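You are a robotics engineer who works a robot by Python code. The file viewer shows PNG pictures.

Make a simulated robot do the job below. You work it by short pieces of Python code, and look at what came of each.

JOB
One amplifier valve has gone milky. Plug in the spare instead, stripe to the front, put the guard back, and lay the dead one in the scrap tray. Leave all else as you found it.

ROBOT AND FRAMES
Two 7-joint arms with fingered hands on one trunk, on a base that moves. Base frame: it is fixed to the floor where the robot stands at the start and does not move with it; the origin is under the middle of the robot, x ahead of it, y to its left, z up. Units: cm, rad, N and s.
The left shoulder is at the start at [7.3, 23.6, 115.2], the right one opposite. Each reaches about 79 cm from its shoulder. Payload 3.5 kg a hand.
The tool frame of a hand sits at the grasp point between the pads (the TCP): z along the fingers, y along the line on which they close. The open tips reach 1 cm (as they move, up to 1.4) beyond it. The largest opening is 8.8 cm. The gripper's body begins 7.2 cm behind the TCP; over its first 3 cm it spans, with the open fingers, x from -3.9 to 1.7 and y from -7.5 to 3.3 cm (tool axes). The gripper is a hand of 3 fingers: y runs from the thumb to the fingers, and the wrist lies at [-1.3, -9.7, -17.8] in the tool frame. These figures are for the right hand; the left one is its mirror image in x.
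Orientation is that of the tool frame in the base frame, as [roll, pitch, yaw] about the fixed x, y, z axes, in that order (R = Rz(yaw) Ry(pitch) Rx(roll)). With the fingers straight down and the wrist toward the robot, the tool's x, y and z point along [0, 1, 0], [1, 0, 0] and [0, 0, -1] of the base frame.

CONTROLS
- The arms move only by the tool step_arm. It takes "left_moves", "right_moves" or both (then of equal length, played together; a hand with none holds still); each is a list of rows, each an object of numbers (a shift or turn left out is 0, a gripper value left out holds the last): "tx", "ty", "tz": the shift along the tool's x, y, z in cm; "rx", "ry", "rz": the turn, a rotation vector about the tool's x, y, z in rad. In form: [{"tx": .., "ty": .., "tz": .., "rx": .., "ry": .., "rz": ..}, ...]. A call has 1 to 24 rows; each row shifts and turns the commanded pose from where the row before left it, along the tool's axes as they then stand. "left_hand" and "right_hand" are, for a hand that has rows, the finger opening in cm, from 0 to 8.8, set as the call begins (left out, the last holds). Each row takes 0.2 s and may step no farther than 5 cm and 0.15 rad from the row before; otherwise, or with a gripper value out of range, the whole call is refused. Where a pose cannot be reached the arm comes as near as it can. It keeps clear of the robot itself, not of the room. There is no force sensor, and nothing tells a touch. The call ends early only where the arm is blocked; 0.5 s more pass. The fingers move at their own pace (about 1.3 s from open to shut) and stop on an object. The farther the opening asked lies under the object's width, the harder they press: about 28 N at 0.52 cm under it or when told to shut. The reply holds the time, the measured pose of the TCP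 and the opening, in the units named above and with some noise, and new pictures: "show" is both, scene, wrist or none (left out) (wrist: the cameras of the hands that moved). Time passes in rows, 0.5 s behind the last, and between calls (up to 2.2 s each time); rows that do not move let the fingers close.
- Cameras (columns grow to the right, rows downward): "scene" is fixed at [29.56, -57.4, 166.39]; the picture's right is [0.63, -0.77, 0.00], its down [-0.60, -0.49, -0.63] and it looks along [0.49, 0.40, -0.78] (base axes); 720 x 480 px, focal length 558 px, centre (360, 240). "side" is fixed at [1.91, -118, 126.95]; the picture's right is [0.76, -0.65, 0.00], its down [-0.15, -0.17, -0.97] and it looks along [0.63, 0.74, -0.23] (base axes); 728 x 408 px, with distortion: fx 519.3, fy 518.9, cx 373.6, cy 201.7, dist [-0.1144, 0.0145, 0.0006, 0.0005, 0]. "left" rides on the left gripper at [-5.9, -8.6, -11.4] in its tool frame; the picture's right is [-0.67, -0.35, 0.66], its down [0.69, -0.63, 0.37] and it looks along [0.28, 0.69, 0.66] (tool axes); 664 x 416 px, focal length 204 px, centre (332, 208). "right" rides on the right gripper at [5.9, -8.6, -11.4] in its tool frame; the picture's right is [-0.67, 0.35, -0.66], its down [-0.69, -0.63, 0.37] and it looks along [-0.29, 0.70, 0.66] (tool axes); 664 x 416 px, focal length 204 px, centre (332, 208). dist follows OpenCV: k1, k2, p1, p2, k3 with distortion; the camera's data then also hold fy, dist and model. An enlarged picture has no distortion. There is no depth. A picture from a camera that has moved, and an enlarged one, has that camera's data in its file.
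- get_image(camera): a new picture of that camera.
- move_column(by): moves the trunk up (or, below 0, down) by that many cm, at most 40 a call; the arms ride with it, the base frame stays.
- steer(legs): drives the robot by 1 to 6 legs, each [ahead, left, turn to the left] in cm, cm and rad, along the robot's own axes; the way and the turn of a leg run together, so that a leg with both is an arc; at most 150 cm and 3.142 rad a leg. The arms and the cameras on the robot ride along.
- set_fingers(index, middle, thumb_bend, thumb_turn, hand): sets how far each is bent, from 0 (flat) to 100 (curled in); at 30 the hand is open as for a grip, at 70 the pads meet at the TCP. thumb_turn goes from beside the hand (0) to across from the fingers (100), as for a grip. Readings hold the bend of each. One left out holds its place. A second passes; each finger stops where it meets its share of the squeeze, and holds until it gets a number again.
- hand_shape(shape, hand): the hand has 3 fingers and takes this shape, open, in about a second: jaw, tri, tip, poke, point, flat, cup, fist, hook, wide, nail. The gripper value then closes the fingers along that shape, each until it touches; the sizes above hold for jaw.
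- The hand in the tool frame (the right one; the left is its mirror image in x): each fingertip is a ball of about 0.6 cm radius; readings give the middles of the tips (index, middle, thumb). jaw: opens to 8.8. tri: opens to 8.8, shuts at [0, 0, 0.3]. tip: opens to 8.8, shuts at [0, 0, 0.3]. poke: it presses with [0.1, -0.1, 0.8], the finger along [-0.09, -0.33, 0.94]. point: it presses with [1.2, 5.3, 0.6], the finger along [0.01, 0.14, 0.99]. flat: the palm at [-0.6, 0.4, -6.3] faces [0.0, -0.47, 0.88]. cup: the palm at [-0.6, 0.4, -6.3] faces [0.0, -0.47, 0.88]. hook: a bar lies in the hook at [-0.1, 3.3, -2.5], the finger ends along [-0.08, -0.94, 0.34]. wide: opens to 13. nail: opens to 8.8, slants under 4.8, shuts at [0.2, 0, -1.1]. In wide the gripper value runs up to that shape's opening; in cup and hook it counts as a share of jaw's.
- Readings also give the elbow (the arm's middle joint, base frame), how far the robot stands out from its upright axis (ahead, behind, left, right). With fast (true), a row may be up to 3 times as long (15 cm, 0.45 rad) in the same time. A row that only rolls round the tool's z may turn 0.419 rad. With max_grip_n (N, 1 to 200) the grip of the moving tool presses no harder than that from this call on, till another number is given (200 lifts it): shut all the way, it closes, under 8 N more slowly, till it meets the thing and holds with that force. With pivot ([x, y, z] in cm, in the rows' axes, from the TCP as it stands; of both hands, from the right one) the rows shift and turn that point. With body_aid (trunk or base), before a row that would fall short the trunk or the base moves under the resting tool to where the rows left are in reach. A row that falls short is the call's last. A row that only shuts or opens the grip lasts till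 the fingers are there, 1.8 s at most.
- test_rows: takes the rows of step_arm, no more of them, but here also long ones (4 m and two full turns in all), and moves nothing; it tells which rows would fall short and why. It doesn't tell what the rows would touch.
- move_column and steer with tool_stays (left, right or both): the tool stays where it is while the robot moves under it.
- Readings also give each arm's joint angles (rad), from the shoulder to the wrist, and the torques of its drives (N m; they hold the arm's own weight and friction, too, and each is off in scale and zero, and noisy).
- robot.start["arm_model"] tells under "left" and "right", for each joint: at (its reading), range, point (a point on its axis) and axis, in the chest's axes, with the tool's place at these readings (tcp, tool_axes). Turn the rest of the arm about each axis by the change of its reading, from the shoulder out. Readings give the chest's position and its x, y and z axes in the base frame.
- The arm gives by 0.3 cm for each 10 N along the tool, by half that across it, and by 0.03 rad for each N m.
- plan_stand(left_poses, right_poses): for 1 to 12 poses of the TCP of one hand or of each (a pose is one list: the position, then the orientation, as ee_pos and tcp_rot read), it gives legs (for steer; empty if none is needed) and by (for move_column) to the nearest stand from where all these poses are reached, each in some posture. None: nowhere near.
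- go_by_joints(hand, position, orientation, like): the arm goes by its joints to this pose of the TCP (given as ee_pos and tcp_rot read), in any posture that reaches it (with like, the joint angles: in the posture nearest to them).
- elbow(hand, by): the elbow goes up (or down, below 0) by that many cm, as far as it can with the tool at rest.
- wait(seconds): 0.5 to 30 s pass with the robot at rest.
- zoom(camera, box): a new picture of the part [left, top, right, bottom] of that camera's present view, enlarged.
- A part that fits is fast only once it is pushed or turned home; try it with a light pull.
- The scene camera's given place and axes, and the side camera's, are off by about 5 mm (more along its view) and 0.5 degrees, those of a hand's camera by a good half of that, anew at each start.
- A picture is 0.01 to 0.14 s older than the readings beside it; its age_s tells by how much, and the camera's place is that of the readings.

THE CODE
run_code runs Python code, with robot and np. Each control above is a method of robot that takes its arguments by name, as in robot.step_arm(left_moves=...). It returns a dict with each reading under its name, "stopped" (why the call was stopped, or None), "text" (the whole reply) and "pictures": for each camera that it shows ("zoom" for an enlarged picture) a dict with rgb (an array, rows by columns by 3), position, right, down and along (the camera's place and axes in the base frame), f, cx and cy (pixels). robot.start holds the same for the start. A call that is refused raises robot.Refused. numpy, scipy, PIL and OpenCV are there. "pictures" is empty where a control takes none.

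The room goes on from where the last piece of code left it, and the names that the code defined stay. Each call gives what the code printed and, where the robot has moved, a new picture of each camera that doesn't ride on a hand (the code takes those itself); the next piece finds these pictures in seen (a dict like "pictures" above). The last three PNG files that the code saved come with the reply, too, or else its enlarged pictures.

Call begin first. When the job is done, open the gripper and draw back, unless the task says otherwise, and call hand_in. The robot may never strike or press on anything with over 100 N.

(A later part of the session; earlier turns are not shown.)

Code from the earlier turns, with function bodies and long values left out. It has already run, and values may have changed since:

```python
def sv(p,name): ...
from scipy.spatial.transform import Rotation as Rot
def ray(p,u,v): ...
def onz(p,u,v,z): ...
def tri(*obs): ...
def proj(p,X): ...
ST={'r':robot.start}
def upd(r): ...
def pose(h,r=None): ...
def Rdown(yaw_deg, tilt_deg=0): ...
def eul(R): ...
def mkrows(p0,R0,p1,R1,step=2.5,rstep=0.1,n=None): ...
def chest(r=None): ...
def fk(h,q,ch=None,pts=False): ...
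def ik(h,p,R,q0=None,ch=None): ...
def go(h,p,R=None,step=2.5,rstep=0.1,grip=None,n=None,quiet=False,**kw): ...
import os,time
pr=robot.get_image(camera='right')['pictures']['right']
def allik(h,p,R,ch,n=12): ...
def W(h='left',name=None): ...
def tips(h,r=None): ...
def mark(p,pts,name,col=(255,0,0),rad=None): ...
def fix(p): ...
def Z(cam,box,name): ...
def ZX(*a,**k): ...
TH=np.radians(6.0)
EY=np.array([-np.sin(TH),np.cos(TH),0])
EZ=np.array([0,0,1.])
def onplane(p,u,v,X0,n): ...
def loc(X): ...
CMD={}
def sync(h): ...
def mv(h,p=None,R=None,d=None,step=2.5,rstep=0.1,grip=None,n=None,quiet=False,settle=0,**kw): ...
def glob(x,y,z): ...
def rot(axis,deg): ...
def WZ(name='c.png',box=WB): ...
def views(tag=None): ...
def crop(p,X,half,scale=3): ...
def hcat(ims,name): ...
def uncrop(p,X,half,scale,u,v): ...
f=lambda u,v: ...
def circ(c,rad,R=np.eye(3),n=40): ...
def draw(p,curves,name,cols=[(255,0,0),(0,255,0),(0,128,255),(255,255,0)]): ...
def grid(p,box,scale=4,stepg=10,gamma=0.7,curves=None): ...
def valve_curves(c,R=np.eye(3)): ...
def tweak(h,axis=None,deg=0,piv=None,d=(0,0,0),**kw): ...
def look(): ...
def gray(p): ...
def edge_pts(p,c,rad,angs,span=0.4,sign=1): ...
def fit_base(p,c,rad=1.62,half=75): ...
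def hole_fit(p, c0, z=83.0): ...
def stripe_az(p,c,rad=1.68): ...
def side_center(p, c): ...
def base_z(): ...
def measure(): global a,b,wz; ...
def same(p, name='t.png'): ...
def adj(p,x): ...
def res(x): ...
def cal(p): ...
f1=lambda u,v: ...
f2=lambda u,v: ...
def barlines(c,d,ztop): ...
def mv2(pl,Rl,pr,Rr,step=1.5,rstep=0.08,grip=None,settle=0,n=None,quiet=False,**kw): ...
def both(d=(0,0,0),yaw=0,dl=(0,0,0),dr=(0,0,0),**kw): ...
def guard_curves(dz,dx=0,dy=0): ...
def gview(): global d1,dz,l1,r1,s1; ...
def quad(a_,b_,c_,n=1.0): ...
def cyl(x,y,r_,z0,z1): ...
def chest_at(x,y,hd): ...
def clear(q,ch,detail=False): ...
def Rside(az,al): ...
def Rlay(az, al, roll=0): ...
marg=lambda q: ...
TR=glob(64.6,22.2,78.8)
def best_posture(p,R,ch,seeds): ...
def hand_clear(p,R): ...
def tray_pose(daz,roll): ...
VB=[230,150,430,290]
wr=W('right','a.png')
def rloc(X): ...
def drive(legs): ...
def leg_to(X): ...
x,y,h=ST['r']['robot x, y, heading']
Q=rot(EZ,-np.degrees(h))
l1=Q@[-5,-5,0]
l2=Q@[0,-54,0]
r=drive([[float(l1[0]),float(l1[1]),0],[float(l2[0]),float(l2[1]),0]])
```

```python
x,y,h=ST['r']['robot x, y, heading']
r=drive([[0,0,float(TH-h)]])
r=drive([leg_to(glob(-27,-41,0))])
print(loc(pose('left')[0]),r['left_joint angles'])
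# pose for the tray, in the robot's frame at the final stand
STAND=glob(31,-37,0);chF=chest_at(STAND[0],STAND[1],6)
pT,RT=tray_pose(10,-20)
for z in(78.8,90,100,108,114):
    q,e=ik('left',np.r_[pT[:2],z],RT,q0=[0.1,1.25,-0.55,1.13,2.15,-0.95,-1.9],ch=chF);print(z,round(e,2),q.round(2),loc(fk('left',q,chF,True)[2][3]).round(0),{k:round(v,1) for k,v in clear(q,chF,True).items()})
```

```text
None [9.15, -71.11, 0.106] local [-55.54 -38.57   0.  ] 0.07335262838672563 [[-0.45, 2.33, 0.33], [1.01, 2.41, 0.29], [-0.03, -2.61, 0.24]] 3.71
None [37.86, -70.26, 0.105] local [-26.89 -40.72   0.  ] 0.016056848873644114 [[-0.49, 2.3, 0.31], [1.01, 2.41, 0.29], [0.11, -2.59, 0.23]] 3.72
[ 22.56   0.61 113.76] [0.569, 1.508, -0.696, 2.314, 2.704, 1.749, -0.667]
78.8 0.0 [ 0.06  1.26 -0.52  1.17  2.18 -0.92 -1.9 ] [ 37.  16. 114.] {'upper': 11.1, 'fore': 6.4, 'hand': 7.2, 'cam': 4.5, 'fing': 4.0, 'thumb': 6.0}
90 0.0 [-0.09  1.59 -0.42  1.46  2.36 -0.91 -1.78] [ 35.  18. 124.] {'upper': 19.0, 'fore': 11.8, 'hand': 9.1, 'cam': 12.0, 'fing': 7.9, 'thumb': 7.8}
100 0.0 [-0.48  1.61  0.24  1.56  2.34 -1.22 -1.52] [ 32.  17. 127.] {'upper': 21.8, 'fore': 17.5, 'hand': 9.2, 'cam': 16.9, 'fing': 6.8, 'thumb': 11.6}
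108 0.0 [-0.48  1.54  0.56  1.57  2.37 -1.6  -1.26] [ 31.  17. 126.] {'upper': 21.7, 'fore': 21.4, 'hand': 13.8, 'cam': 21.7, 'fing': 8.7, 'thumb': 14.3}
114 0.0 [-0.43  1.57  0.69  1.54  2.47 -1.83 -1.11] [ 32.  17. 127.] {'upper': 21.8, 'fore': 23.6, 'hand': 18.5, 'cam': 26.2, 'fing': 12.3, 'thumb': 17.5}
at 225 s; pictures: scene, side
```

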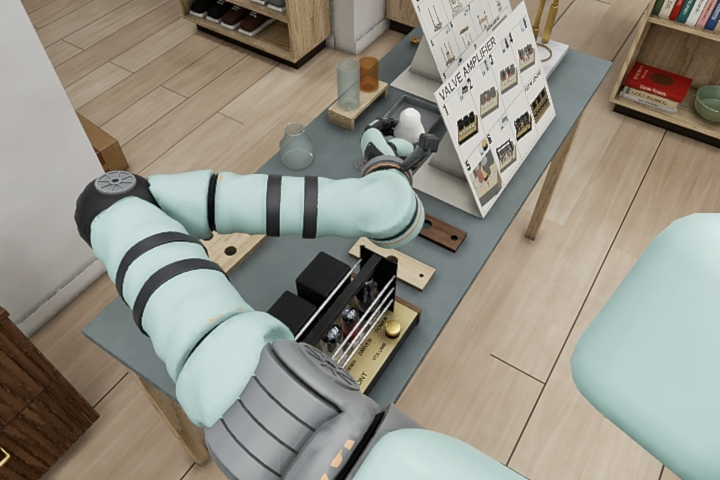

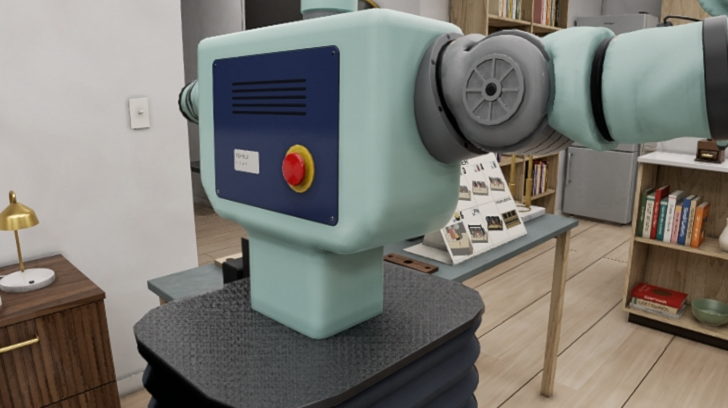

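```python
x,y,h=ST['r']['robot x, y, heading']
PH=np.r_[(pT-STAND)[:2]+[x,y],112.]
qh,e=ik('left',PH,RT,q0=[-0.3,1.7,0.3,1.55,2.5,-1.55,-1.3]);print(qh.round(2),e,loc(fk('left',qh,pts=True)[2][3]))
qc=np.array(ST['r']['left_joint angles'])
for s in np.linspace(0,1,7):
    q=qc+s*(qh-qc);print(loc(fk('left',q)[0]).round(0),round(clear(q,chest()),1))
try:
    r=upd(robot.go_by_joints(hand='left',position=PH.tolist(),orientation=eul(RT),like=qh.tolist()));CMD['left']=(PH,RT)
    print(r['stopped'],loc(pose('left')[0]),r['left_joint angles'],r['left_fingertips'],r['left_opening'])
except robot.Refused as ex: print('refused',ex)
v2=WZ('a.png',box=VB);w=W('left','b.png')
```

```text
[-0.49  1.55  0.74  1.66  2.42 -1.77 -1.05] 0.00016373026411962895 [-26.96  16.45 125.07]
[ 22.   1. 114.] 15.5
[ 26.  -1. 120.] 18.6
[ 26.  -3. 122.] 20.0
[ 24.  -3. 121.] 21.9
[ 20.   0. 117.] 17.9
[ 14.   8. 113.] 16.7
[  6.  18. 112.] 17.0
refused it found no way there; nothing moved
at 225 s; pictures: scene, side, a.png, b.png
```

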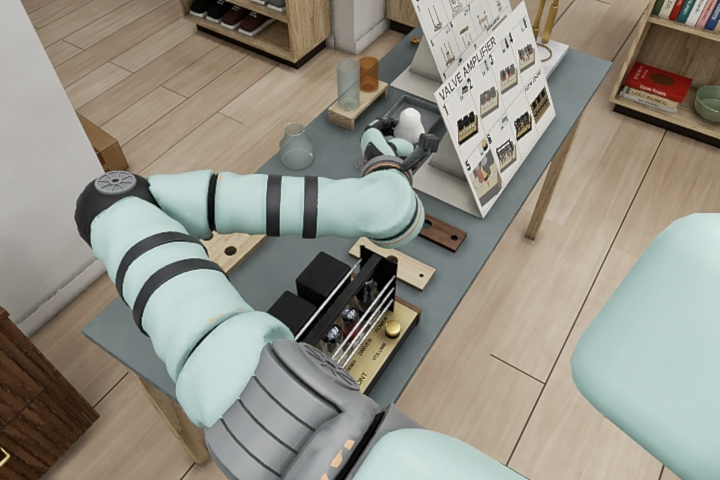

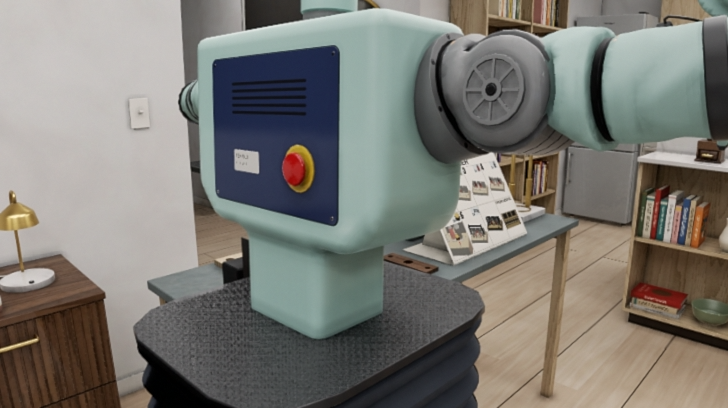

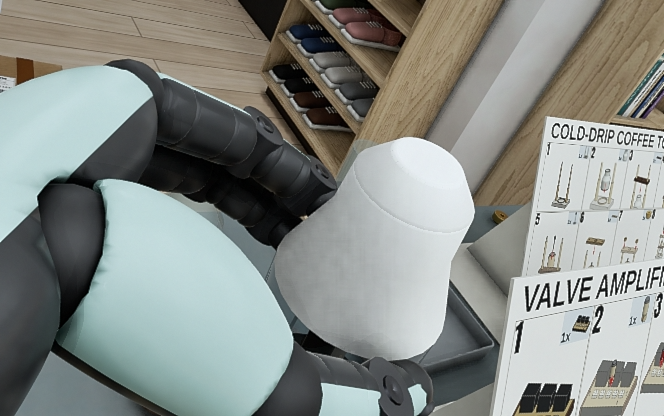

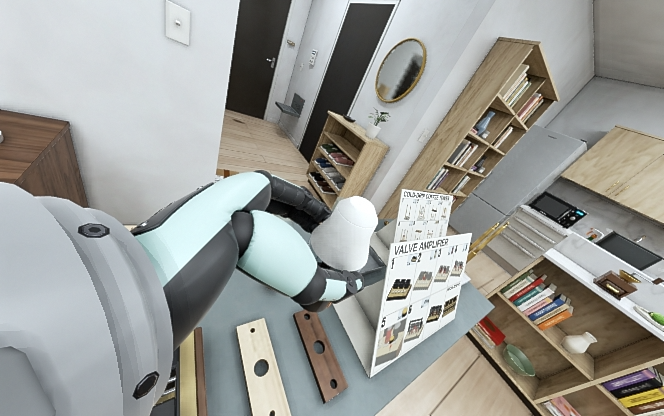

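```python
def path_rows(qa,qb,n,end=None):
    p0,R0=CMD['left'];rows=[];pa,Ra=fk('left',qa);off=p0-pa;poses=[]
    for s in np.linspace(0,1,n+1)[1:]:
        p,R=fk('left',qa+s*(qb-qa));U,_,V=np.linalg.svd(R);R=U@V;p=p+off*(1-s)
        rows+=mkrows(p0,R0,p,R,n=1);p0,R0=p,R;poses.append((p,R))
    return rows,poses
rows,poses=path_rows(qc,qh,24)
print(max(np.linalg.norm([r_['rx'],r_['ry'],r_['rz']]) for r_ in rows),max(np.linalg.norm([r_['tx'],r_['ty'],r_['tz']]) for r_ in rows))
print(robot.test_rows(left_moves=rows)['text'])
```

```text
0.13989377874147152 3.5223394493588813
every row is in reach
left fingertips at the last pose, as now bent (base frame): [[64.6, -10.3, 110.7], [66.0, -10.2, 111.1], [63.8, -5.9, 112.7]]
at 225 s; pictures: scene, side
```

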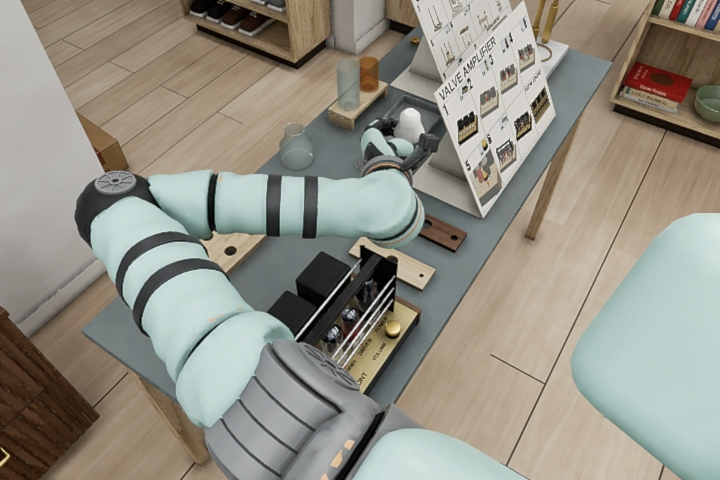

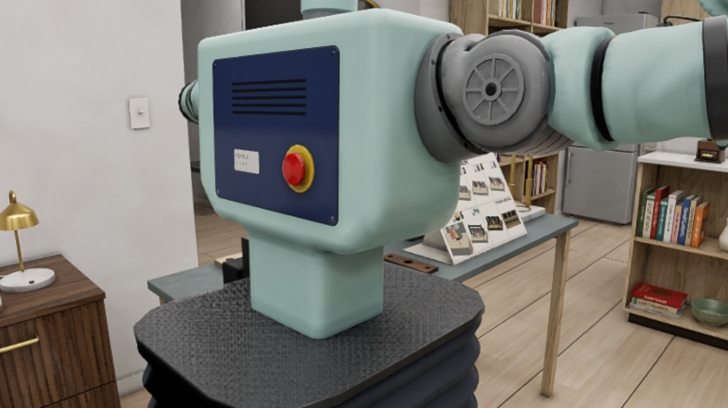

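```python
rows,poses=path_rows(qc,qh,40)
for i in range(0,40,8):
    r=upd(robot.step_arm(left_moves=rows[i:i+8]))
    CMD['left']=poses[i+7] if not r['stopped'] else pose('left')
    print(r['stopped'],loc(pose('left')[0]),(pose('left')[0]-poses[i+7][0]).round(1),r['left_joint angles'],'elbow',loc(r['left_elbow']),r['left_opening'],r['left_fingertips'])
    if r['stopped'] or r['left_elbow'][2]<108: break
v2=WZ('a.png',box=VB);w=W('left','b.png')
```

```text
None [ 26.1   -1.7  120.39] [-0.1  0.1  0. ] [0.517, 1.627, -0.637, 2.196, 2.583, 1.077, -0.592] elbow [-16.86  12.16 126.64] 3.72 [[-0.49, 2.3, 0.31], [1.01, 2.41, 0.29], [0.06, -2.64, 0.22]]
None [ 25.14  -3.67 122.07] [-0.1 -0.1 -0.2] [0.421, 1.754, -0.562, 2.073, 2.119, 0.545, -0.295] elbow [-19.07  12.26 130.03] 3.7 [[-0.49, 2.3, 0.31], [1.01, 2.41, 0.29], [0.06, -2.64, 0.22]]
None [ 21.36  -1.7  118.85] [-0.1 -0.1 -0.1] [0.312, 1.948, -0.532, 1.955, 0.81, 0.426, 0.644] elbow [-21.04  11.25 134.99] 3.68 [[-0.49, 2.3, 0.31], [1.01, 2.41, 0.29], [0.06, -2.64, 0.22]]
None [ 15.1    5.89 113.67] [-0.1 -0.1 -0.3] [0.14, 2.201, -0.552, 1.831, 0.042, 0.752, 0.773] elbow [-22.2    8.24 141.17] 3.67 [[-0.49, 2.3, 0.31], [1.01, 2.41, 0.29], [0.06, -2.64, 0.22]]
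None [  5.98  18.03 112.07] [-0.1 -0.4  0.1] [0.007, 2.435, -0.684, 1.707, -0.391, 1.005, 0.545] elbow [-21.32   3.79 146.3 ] 3.66 [[-0.49, 2.3, 0.31], [1.01, 2.41, 0.29], [0.06, -2.64, 0.22]]
at 236 s; pictures: scene, side, a.png, b.png
```

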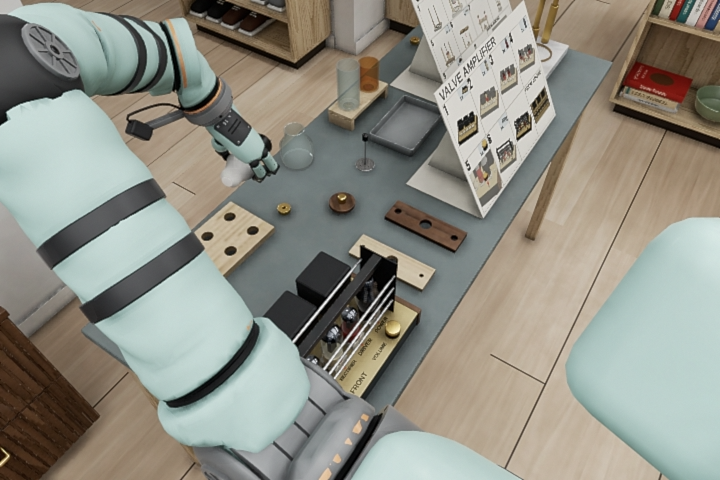

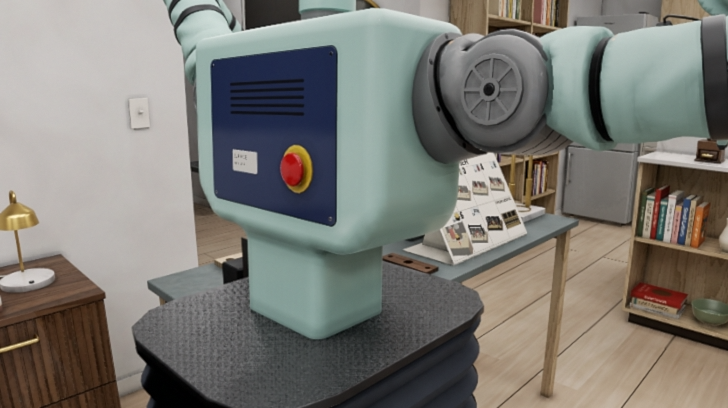

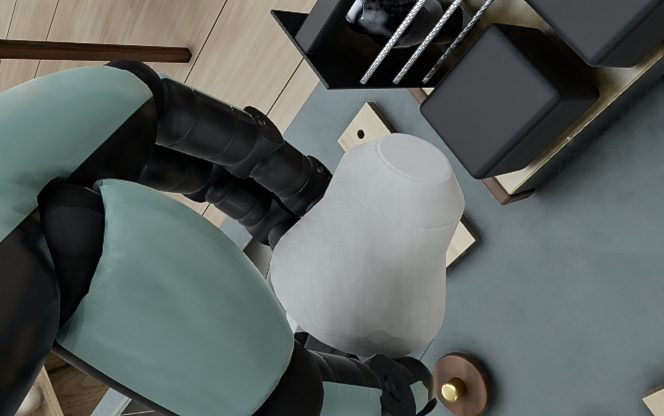

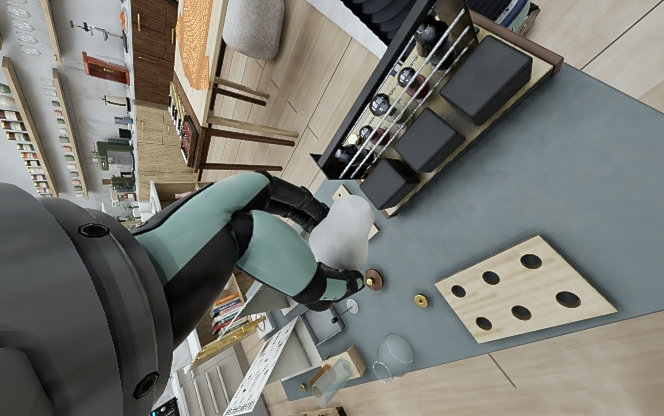

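```python
r=drive([leg_to(glob(31,-40.5,0))])
r=drive([leg_to(glob(31,-36.8,0))])
print(loc(pose('left')[0]),r['left_joint angles'])
v2=WZ('a.png',box=VB);w=W('left','b.png');w_t1=w
```

```text
None [95.71, -64.26, 0.099] local [ 31.27 -40.8    0.  ] -0.3277178282048494 [[-0.64, 2.31, 0.29], [0.87, 2.44, 0.34], [0.06, -2.64, 0.22]] 3.61
None [94.36, -60.48, 0.106] local [ 30.32 -36.9    0.  ] 0.07335262838672563 [[-0.64, 2.31, 0.29], [0.87, 2.44, 0.34], [0.06, -2.64, 0.22]] 3.61
[ 63.88  22.4  111.62] [-0.033, 2.344, -0.674, 1.585, -0.429, 1.075, 0.483]
at 241 s; pictures: scene, side, a.png, b.png
```

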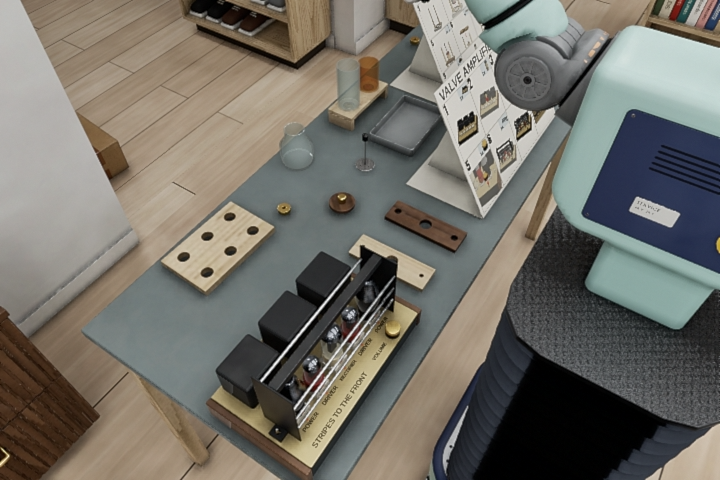

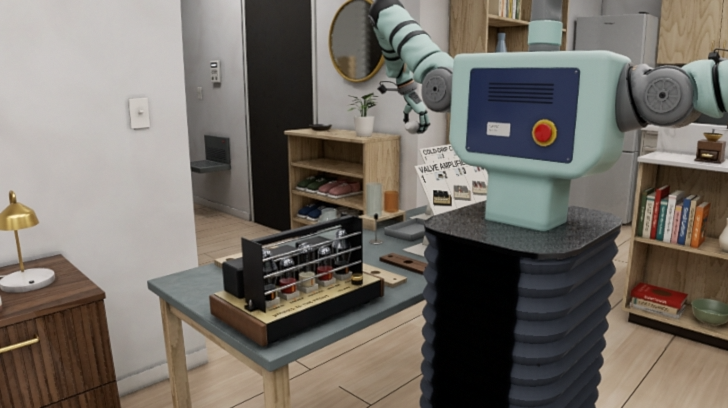

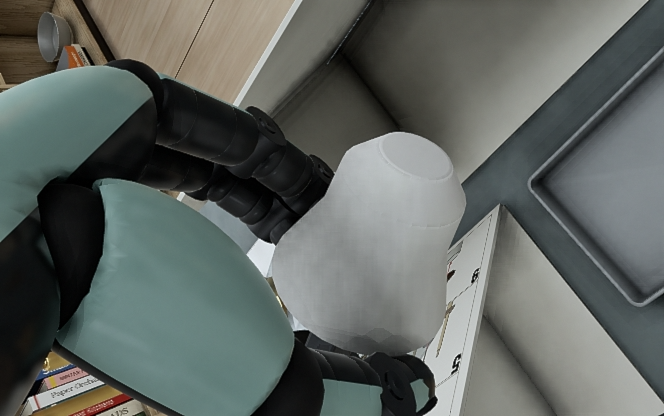

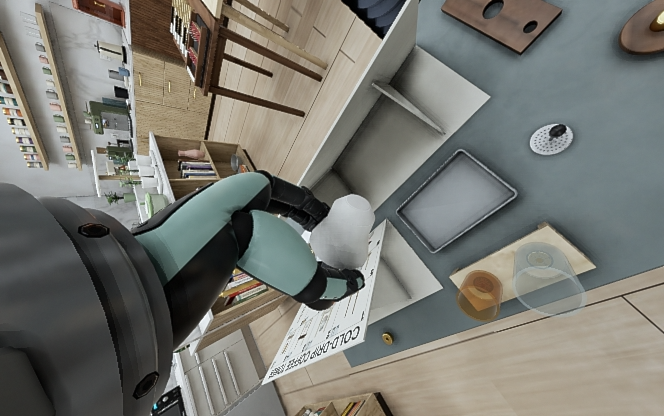

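```python
for uv in[(460,149),(519,194),(432,252),(396,211)]: print(loc(onz(w,*uv,78.5)))
print('plunger',loc(onz(w,559,131,85.5)),'cyl',loc(onz(w,550,278,92)))
def status():
    r=ST['r'];q=np.array(r['left_joint angles']);print('  q',q,'elbow',loc(r['left_elbow']),{k:round(v,1) for k,v in clear(q,chest(),True).items()},'fk err',(fk('left',q)[0]-pose('left')[0]).round(1),r['left_fingertips'])
print(np.degrees(Rot.from_matrix(pose('left')[1]@RT.T).as_rotvec()).round(1))
r=mv('left',np.r_[pT[:2],104],RT,step=1.2);status()
r=mv('left',np.r_[pT[:2],96],RT,step=1.2);status()
cs=cal(ZX('scene',np.r_[pT[:2],90],100,'a.png'));ds=ZX('side',np.r_[pT[:2],92],70,'b.png');w=W('left','c.png')
```

```text
[56.16 16.04 78.5 ]
[55.66 27.73 78.5 ]
[73.36 27.84 78.5 ]
[73.53 16.46 78.5 ]
plunger [47.87 24.05 85.5 ] cyl [59.03 35.59 92.  ]
[ 0.3 -0.2  0.5]
left at [121.67   1.58 104.33] err [-0.03 -0.14  0.33] rot err [0.3 0.1 0. ] open 3.61 tq [4.94, 11.63, 3.23, -3.17, 0.13, 0.19, -0.01]
  q [-0.164  2.178 -0.562  1.599 -0.504  0.902  0.559] elbow [ 37.34  12.6  139.96] {'upper': 26.4, 'fore': 20.8, 'hand': 11.3, 'cam': 19.2, 'fing': 7.6, 'thumb': 13.7} fk err [-0.3  0.1  0.1] [[-0.64, 2.31, 0.29], [0.87, 2.44, 0.34], [-0.13, -2.62, 0.18]]
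left at [121.45   1.47  96.16] err [-0.25 -0.25  0.16] rot err [0.3 0.1 0. ] open 3.61 tq [3.97, 12.11, 5.07, -1.22, 0.18, 0.12, -0.01]
  q [-0.258  1.845 -0.332  1.546 -0.965  0.873  0.81 ] elbow [ 35.45  16.12 131.19] {'upper': 23.0, 'fore': 15.0, 'hand': 8.3, 'cam': 15.4, 'fing': 7.0, 'thumb': 9.2} fk err [-0.1  0.2  0.2] [[-0.64, 2.31, 0.29], [0.87, 2.44, 0.34], [-0.13, -2.62, 0.18]]
at 246 s; pictures: scene, side, a.png, b.png, c.png
```

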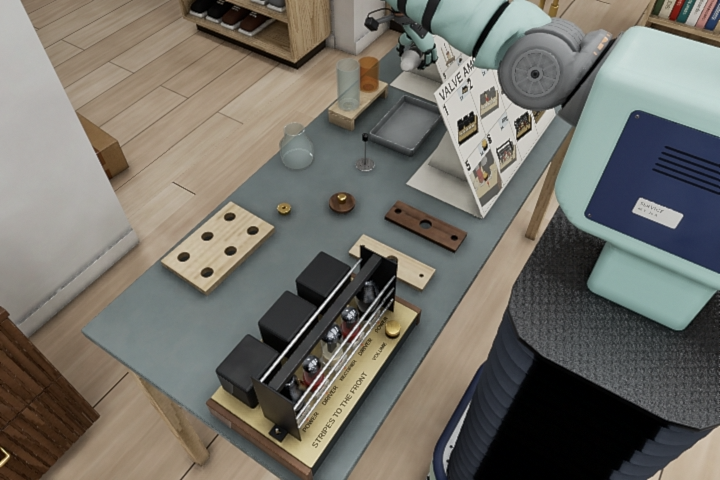

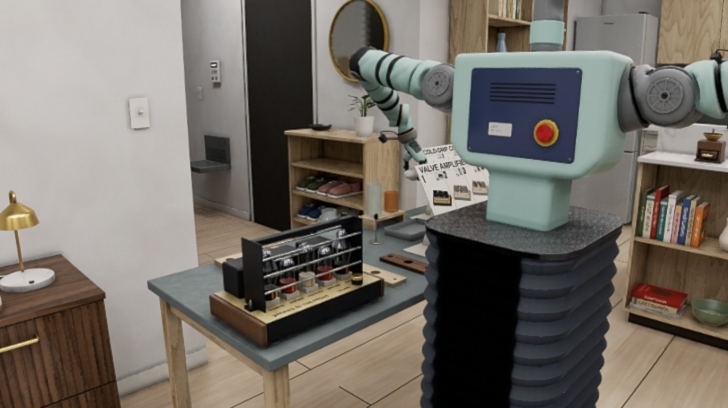

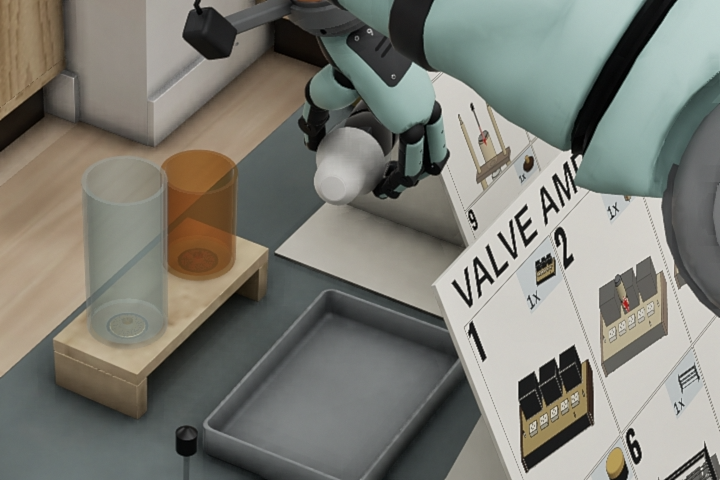

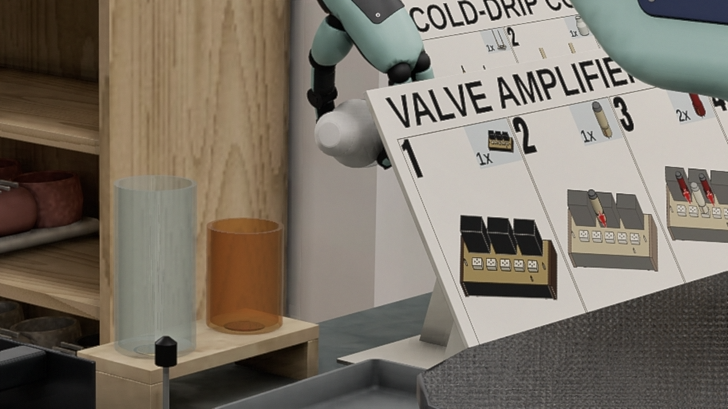

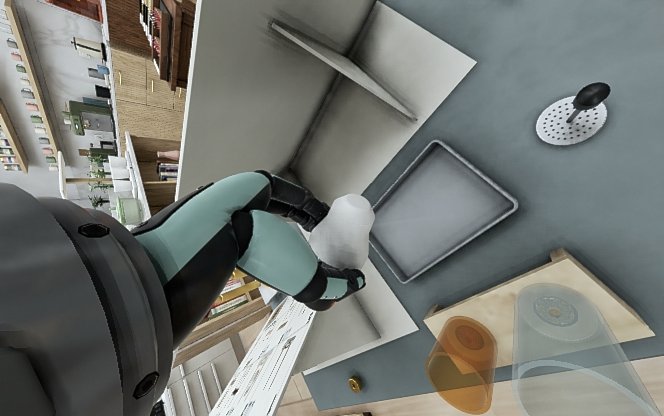

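```python
X,e=tri((cs,334,188),(ds,328,133));print('top',loc(X),e,'tcp',loc(pose('left')[0]))
v2=WZ('t.png',box=VB);os.remove('t.png')
print('top (scene+wrist)',loc(tri((cs,334,188),(v2,414,157))[0]))
r=mv('left',np.r_[pT[:2],89],RT,step=1.0);status()
r=mv('left',np.r_[pT[:2],83],RT,step=0.8,settle=1);status()
cs=cal(ZX('scene',np.r_[pT[:2],84],70,'a.png'));ds=ZX('side',np.r_[pT[:2],86],61,'b.png');w=W('left','c.png')
```

```text
top [59.32 21.2  97.37] [0.04, 0.04] tcp [63.74 21.88 96.16]
top (scene+wrist) [59.57 21.29 97.25]
left at [121.58   1.58  89.19] err [-0.12 -0.14  0.19] rot err [0.3 0.1 0.1] open 3.6 tq [3.78, 12.86, 5.65, 0.05, 0.09, -0.01, -0.05]
  q [-0.094  1.597 -0.431  1.457 -1.25   0.897  0.878] elbow [ 34.82  17.09 123.73] {'upper': 18.7, 'fore': 11.3, 'hand': 9.2, 'cam': 11.8, 'fing': 7.5, 'thumb': 7.8} fk err [-0.2 -0.   0.1] [[-0.64, 2.31, 0.29], [0.87, 2.44, 0.34], [-0.01, -2.62, 0.29]]
left at [121.65   1.54  83.43] err [-0.05 -0.18  0.43] rot err [0.3 0.1 0.1] open 3.6 tq [4.48, 11.86, 5.55, -0.06, -0.03, 0.17, -0.02]
  q [ 0.002  1.433 -0.525  1.33  -1.339  0.88   0.834] elbow [ 35.72  16.54 119.01] {'upper': 15.0, 'fore': 8.8, 'hand': 8.7, 'cam': 8.0, 'fing': 5.5, 'thumb': 7.2} fk err [-0.3 -0.  -0. ] [[-0.64, 2.31, 0.29], [0.87, 2.44, 0.34], [-0.01, -2.62, 0.29]]
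at 250 s; pictures: scene, side, a.png, b.png, c.png
```

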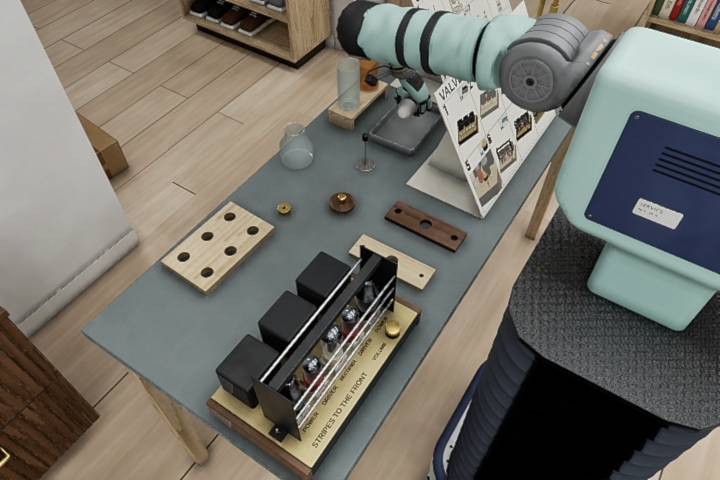

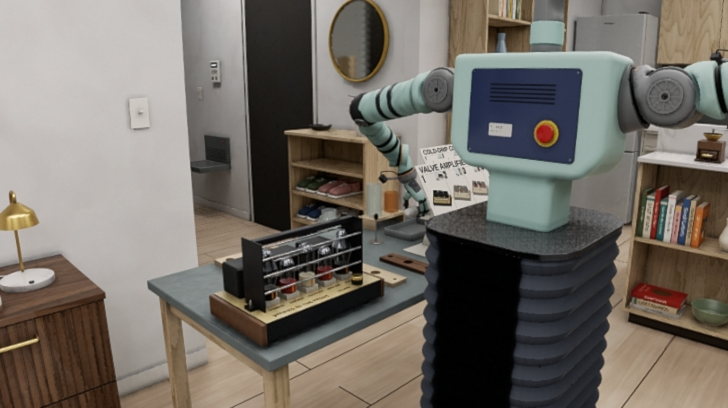

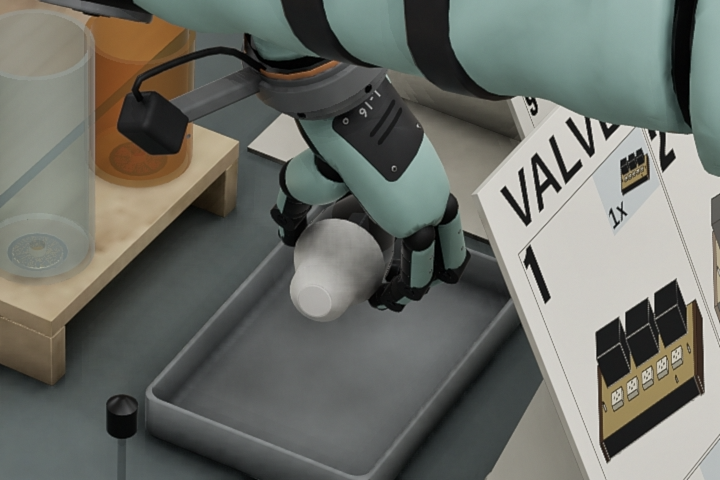

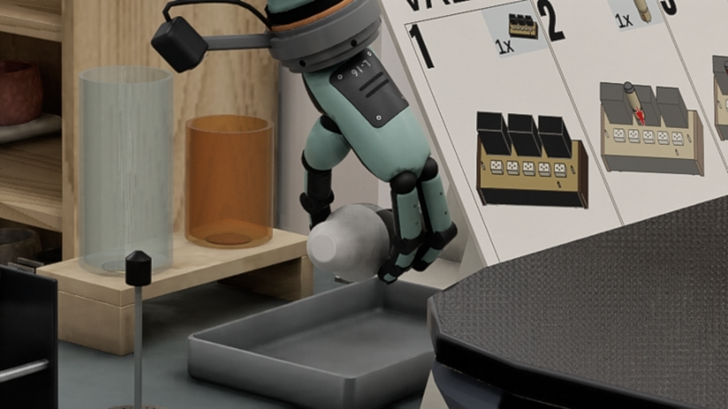

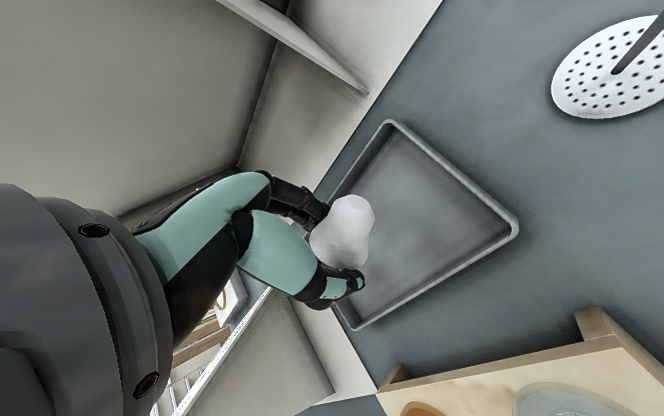

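```python
p2,R2=tray_pose(10,-16);p2=p2+0.6*EY
r=mv('left',np.r_[p2[:2],80.3],R2,step=0.5,settle=1);status()
for i in range(3):
    r=mv('left',d=[0,0,-0.35],step=0.18)
cs=cal(ZX('scene',np.r_[pT[:2],80],60,'a.png'));ds=ZX('side',np.r_[pT[:2],82],61,'b.png');v3=WZ('c.png',box=VB)
```

```text
left at [121.56   2.08  80.54] err [-0.08 -0.23  0.24] rot err [ 0.3  0.2 -0. ] open 3.6 tq [4.6, 12.11, 4.82, 0.46, 0.27, 0.09, 0.03]
  q [ 0.052  1.321 -0.529  1.148 -1.29   0.983  0.642] elbow [ 36.47  15.61 115.49] {'upper': 12.1, 'fore': 6.2, 'hand': 6.3, 'cam': 5.5, 'fing': 5.2, 'thumb': 5.5} fk err [-0.3  0.1  0.1] [[-0.46, 2.32, 0.21], [1.02, 2.4, 0.34], [-0.01, -2.62, 0.29]]
left at [121.52   2.08  80.26] err [-0.12 -0.23  0.31] rot err [ 0.3  0.2 -0. ] open 3.6 tq [4.3, 13.23, 5.14, 0.12, 0.17, 0.15, 0.01]
left at [121.47   2.07  79.83] err [-0.17 -0.24  0.23] rot err [ 0.3  0.2 -0.1] open 3.6 tq [4.52, 13.08, 4.95, 0.7, 0.02, 0.12, 0.03]
left at [121.43   2.01  79.56] err [-0.21 -0.3   0.31] rot err [ 0.3  0.2 -0. ] open 3.6 tq [3.94, 12.92, 4.81, 0.37, 0.17, 0.09, 0.11]
at 254 s; pictures: scene, side, a.png, b.png, c.png
```

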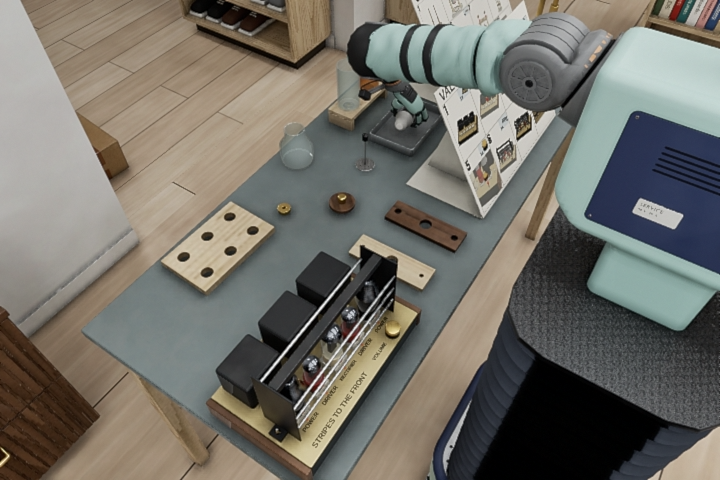

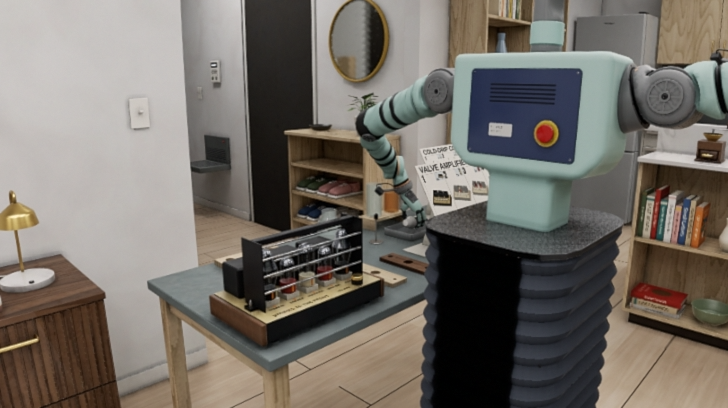

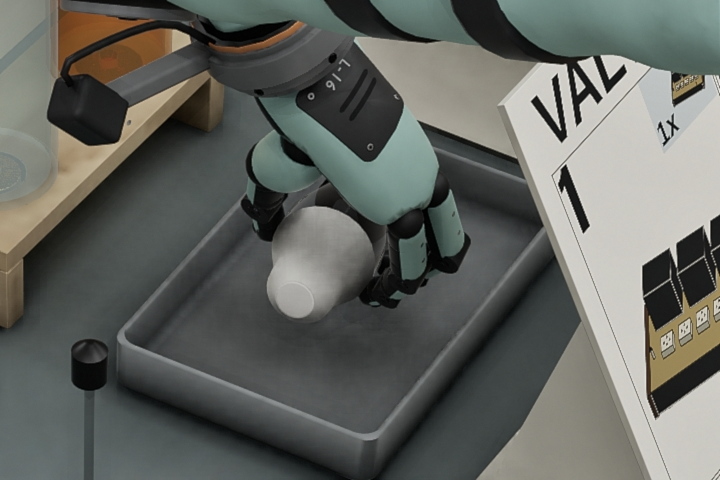

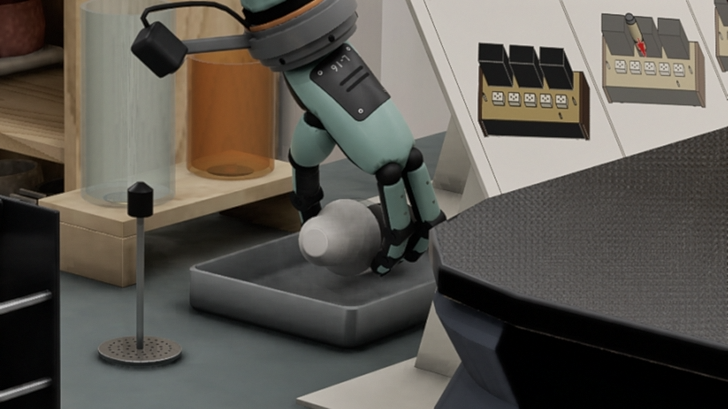

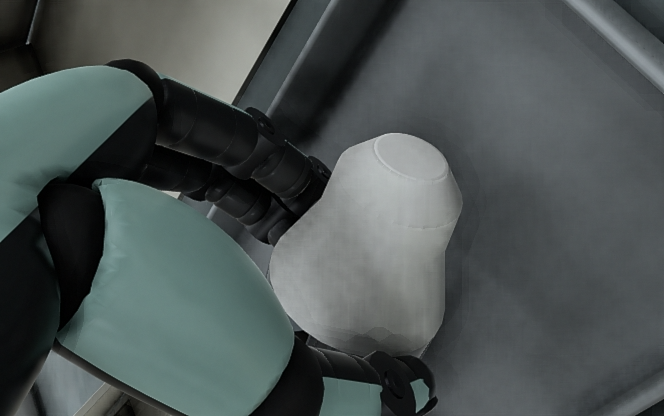

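```python
for i in range(9):
    r=mv('left',d=[0,0,-0.2],step=0.1)
    if r['left_joint torques'][1]<11.2 or pose('left')[0][2]-CMD['left'][0][2]>0.52: break
print(r['left_fingertips']);status()
cs=cal(ZX('scene',np.r_[pT[:2],80],60,'a.png'));ds=ZX('side',np.r_[pT[:2],82],61,'b.png');v3=WZ('c.png',box=VB)
```

```text
left at [121.53   2.08  79.35] err [-0.11 -0.23  0.3 ] rot err [ 0.3  0.2 -0. ] open 3.6 tq [4.85, 12.58, 4.47, 0.57, 0.15, 0.12, 0.03]
left at [121.51   2.07  79.13] err [-0.13 -0.24  0.28] rot err [ 0.3  0.2 -0. ] open 3.6 tq [4.25, 12.98, 5.28, 0.57, 0.11, 0.09, -0.04]
left at [121.5    2.12  78.91] err [-0.14 -0.19  0.26] rot err [0.3 0.2 0. ] open 3.6 tq [4.32, 12.41, 4.81, 0.71, 0.13, 0.07, 0.1]
left at [121.34   2.06  78.91] err [-0.3  -0.25  0.46] rot err [0.2 0.2 0.1] open 3.6 tq [4.03, 12.5, 4.54, 0.81, 0.19, 0.04, -0.01]
left at [121.53   2.16  78.61] err [-0.11 -0.15  0.36] rot err [0.2 0.2 0.1] open 3.61 tq [3.53, 12.6, 4.5, 0.96, 0.15, 0.12, 0.01]
left at [121.48   2.14  78.54] err [-0.16 -0.17  0.49] rot err [0.4 0.  0.1] open 3.59 tq [3.16, 12.06, 3.33, 0.98, 0.05, 0.16, -0.02]
left at [121.61   1.97  78.27] err [-0.03 -0.34  0.42] rot err [ 0.4 -0.1  0.1] open 3.61 tq [2.69, 10.95, 3.14, 0.55, -0.09, 0.26, 0.07]
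[[-0.46, 2.32, 0.21], [0.84, 2.63, 0.42], [0.19, -2.55, 0.21]]
  q [ 0.087  1.257 -0.553  1.068 -1.302  0.981  0.595] elbow [ 36.94  14.8  114.06] {'upper': 10.4, 'fore': 5.0, 'hand': 5.7, 'cam': 3.9, 'fing': 4.4, 'thumb': 5.5} fk err [-0.3  0.2  0.2] [[-0.46, 2.32, 0.21], [0.84, 2.63, 0.42], [0.19, -2.55, 0.21]]
at 259 s; pictures: scene, side, a.png, b.png, c.png
```

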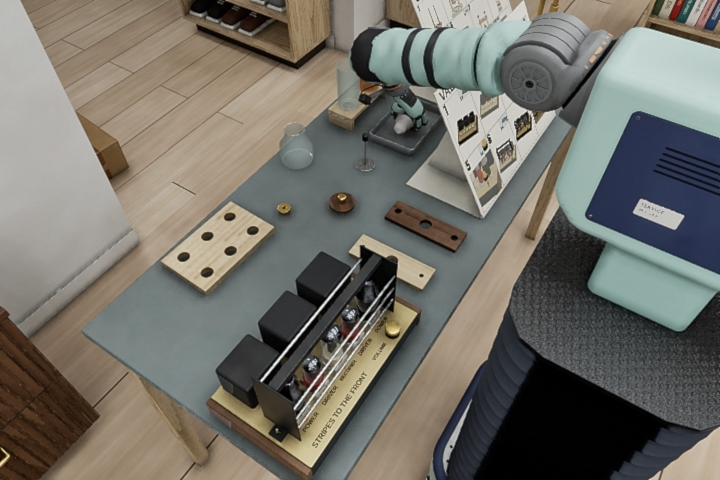

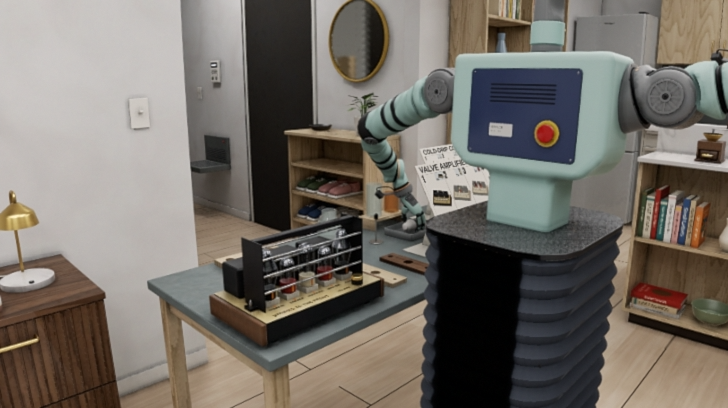

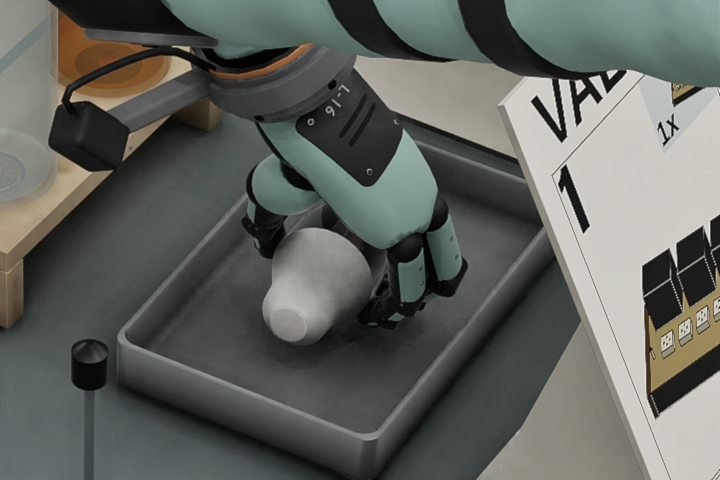

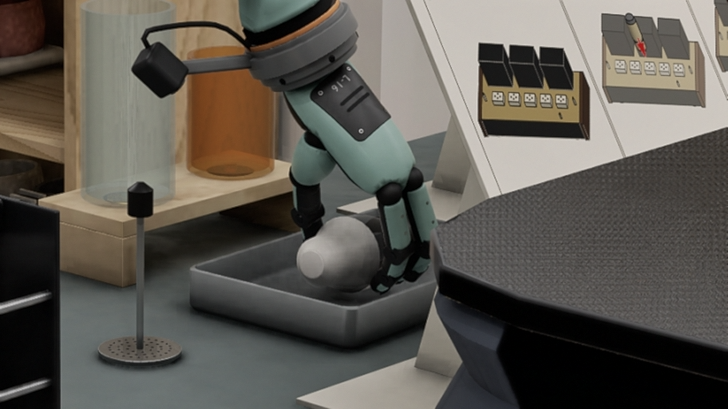

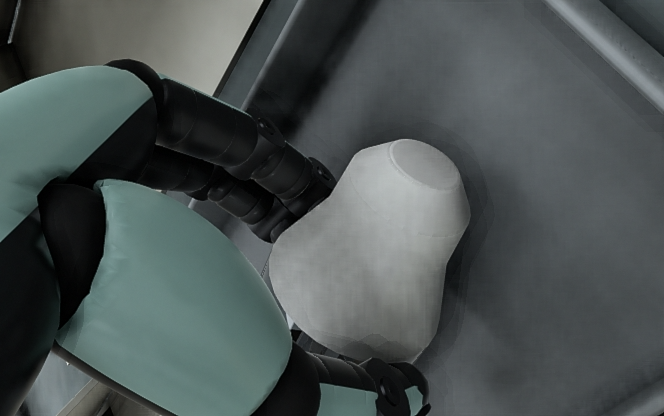

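```python
X,e=tri((cs,290,325),(ds,311,263));print('top',loc(X),e)
r=mv('left',grip=0,max_grip_n=3,settle=2)
r=mv('left',grip=4.6,settle=4);print(r['left_fingertips'])
r=mv('left',grip=5.3,settle=4);print(r['left_fingertips'])
cs=cal(ZX('scene',np.r_[pT[:2],80],60,'a.png'));ds=ZX('side',np.r_[pT[:2],82],61,'b.png');v3=WZ('c.png',box=VB)
```

```text
top [59.42 22.04 79.48] [0.01, 0.01]
left at [121.52   1.99  78.31] err [-0.12 -0.32  0.46] rot err [ 0.4  0.1 -0. ] open 3.75 tq [4.59, 11.24, 3.75, 0.32, 0.06, 0.14, -0.02]
left at [121.53   2.01  78.36] err [-0.11 -0.3   0.51] rot err [0.2 0.2 0.2] open 4.45 tq [3.17, 10.71, 3.29, 0.32, -0.01, 0.34, -0.02]
[[-0.5, 2.67, 0.26], [1.0, 2.86, 0.4], [0.03, -3.11, 0.33]]
left at [121.43   2.15  78.46] err [-0.21 -0.16  0.61] rot err [-0.  -0.1  0. ] open 5.4 tq [1.65, 8.77, 1.85, 1.37, -0.12, 0.34, 0.09]
[[-0.52, 3.37, 0.33], [1.05, 3.31, 0.24], [-0.01, -3.44, 0.34]]
at 263 s; pictures: scene, side, a.png, b.png, c.png
```

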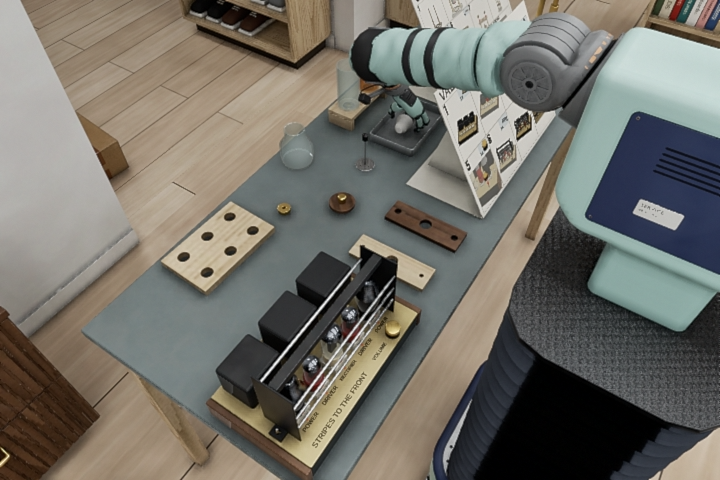

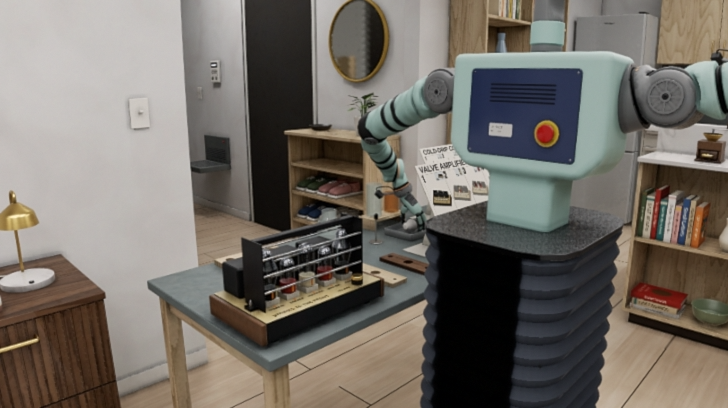

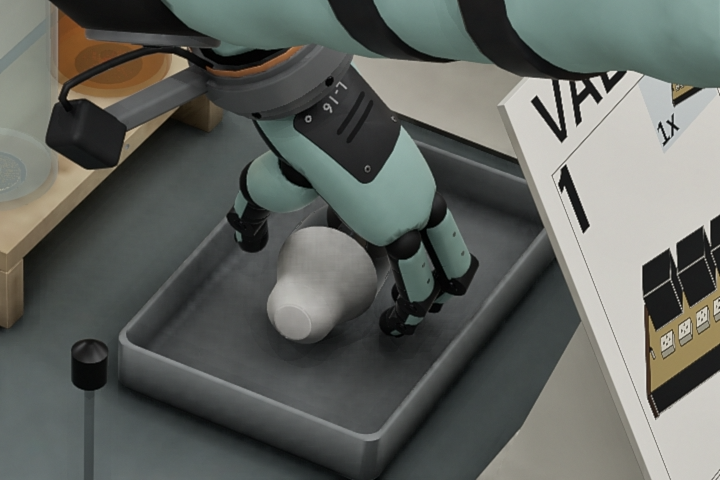

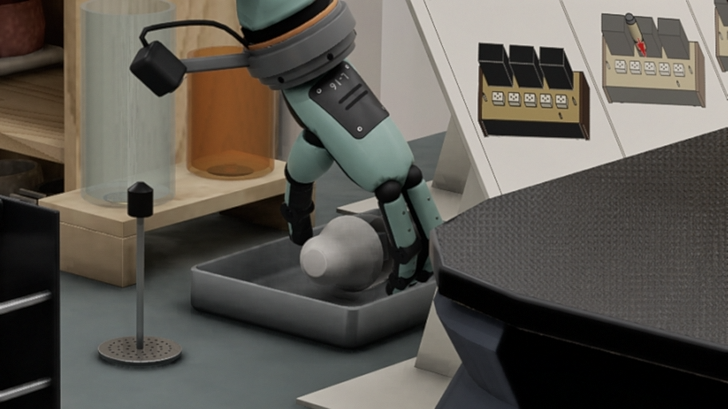

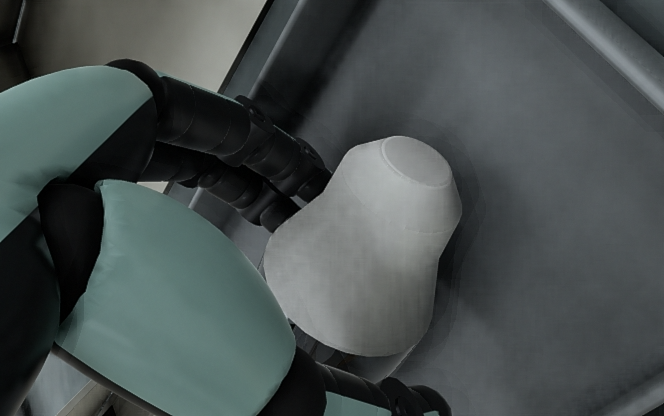

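```python
r=mv('left',d=[0,0,1.2],step=0.3)
r=mv('left',d=[0,0,4],step=0.6);status()
r=mv('left',np.r_[pT[:2],96],RT,step=1.2);status()
r=mv('left',np.r_[pT[:2],111],RT,step=1.5,grip=8.8,max_grip_n=200);status()
cs=cal(ZX('scene',np.r_[pT[:2],80],60,'a.png'));w=W('left','b.png');tz=ZX('left',TR,90,'c.png')
```

```text
left at [121.55   2.    79.28] err [-0.09 -0.31  0.23] rot err [0.4 0.1 0.1] open 5.34 tq [3.72, 12.36, 4.23, -0.07, 0.14, 0.16, -0.03]
left at [121.54   2.17  83.39] err [-0.1  -0.14  0.34] rot err [0.3 0.1 0.1] open 5.34 tq [4.13, 12.61, 4.99, 0.14, 0.18, 0.24, -0.02]
  q [ 0.014  1.403 -0.504  1.236 -1.26   0.977  0.689] elbow [ 35.75  16.15 117.87] {'upper': 14.3, 'fore': 8.4, 'hand': 7.3, 'cam': 7.7, 'fing': 6.2, 'thumb': 6.5} fk err [-0.1  0.   0.2] [[-0.48, 3.23, 0.3], [1.05, 3.31, 0.24], [-0.01, -3.44, 0.34]]
left at [121.68   1.48  96.41] err [-0.02 -0.24  0.41] rot err [-0.2  0.2  0.3] open 5.34 tq [3.2, 11.99, 5.4, -1.75, 0.14, 0.16, 0.0]
  q [-0.243  1.81  -0.316  1.536 -1.026  0.902  0.836] elbow [ 34.89  16.58 130.97] {'upper': 23.0, 'fore': 15.0, 'hand': 8.2, 'cam': 15.4, 'fing': 6.9, 'thumb': 9.4} fk err [-0.3  0.1 -0. ] [[-0.48, 3.23, 0.3], [1.05, 3.31, 0.24], [-0.01, -3.44, 0.34]]
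left at [121.72   1.32 111.19] err [ 0.02 -0.4   0.19] rot err [-0.2  0.2  0.3] open 8.29 tq [3.87, 9.73, 3.51, -3.54, 0.04, 0.19, 0.0]
  q [-0.089  2.349 -0.642  1.576 -0.391  1.077  0.456] elbow [ 37.58   9.66 144.12] {'upper': 27.6, 'fore': 26.7, 'hand': 16.3, 'cam': 24.0, 'fing': 10.3, 'thumb': 16.3} fk err [-0.3  0.   0.3] [[-0.52, 5.06, 0.24], [1.05, 4.98, 0.34], [0.0, -4.98, 0.11]]
at 272 s; pictures: scene, side, a.png, b.png, c.png
```

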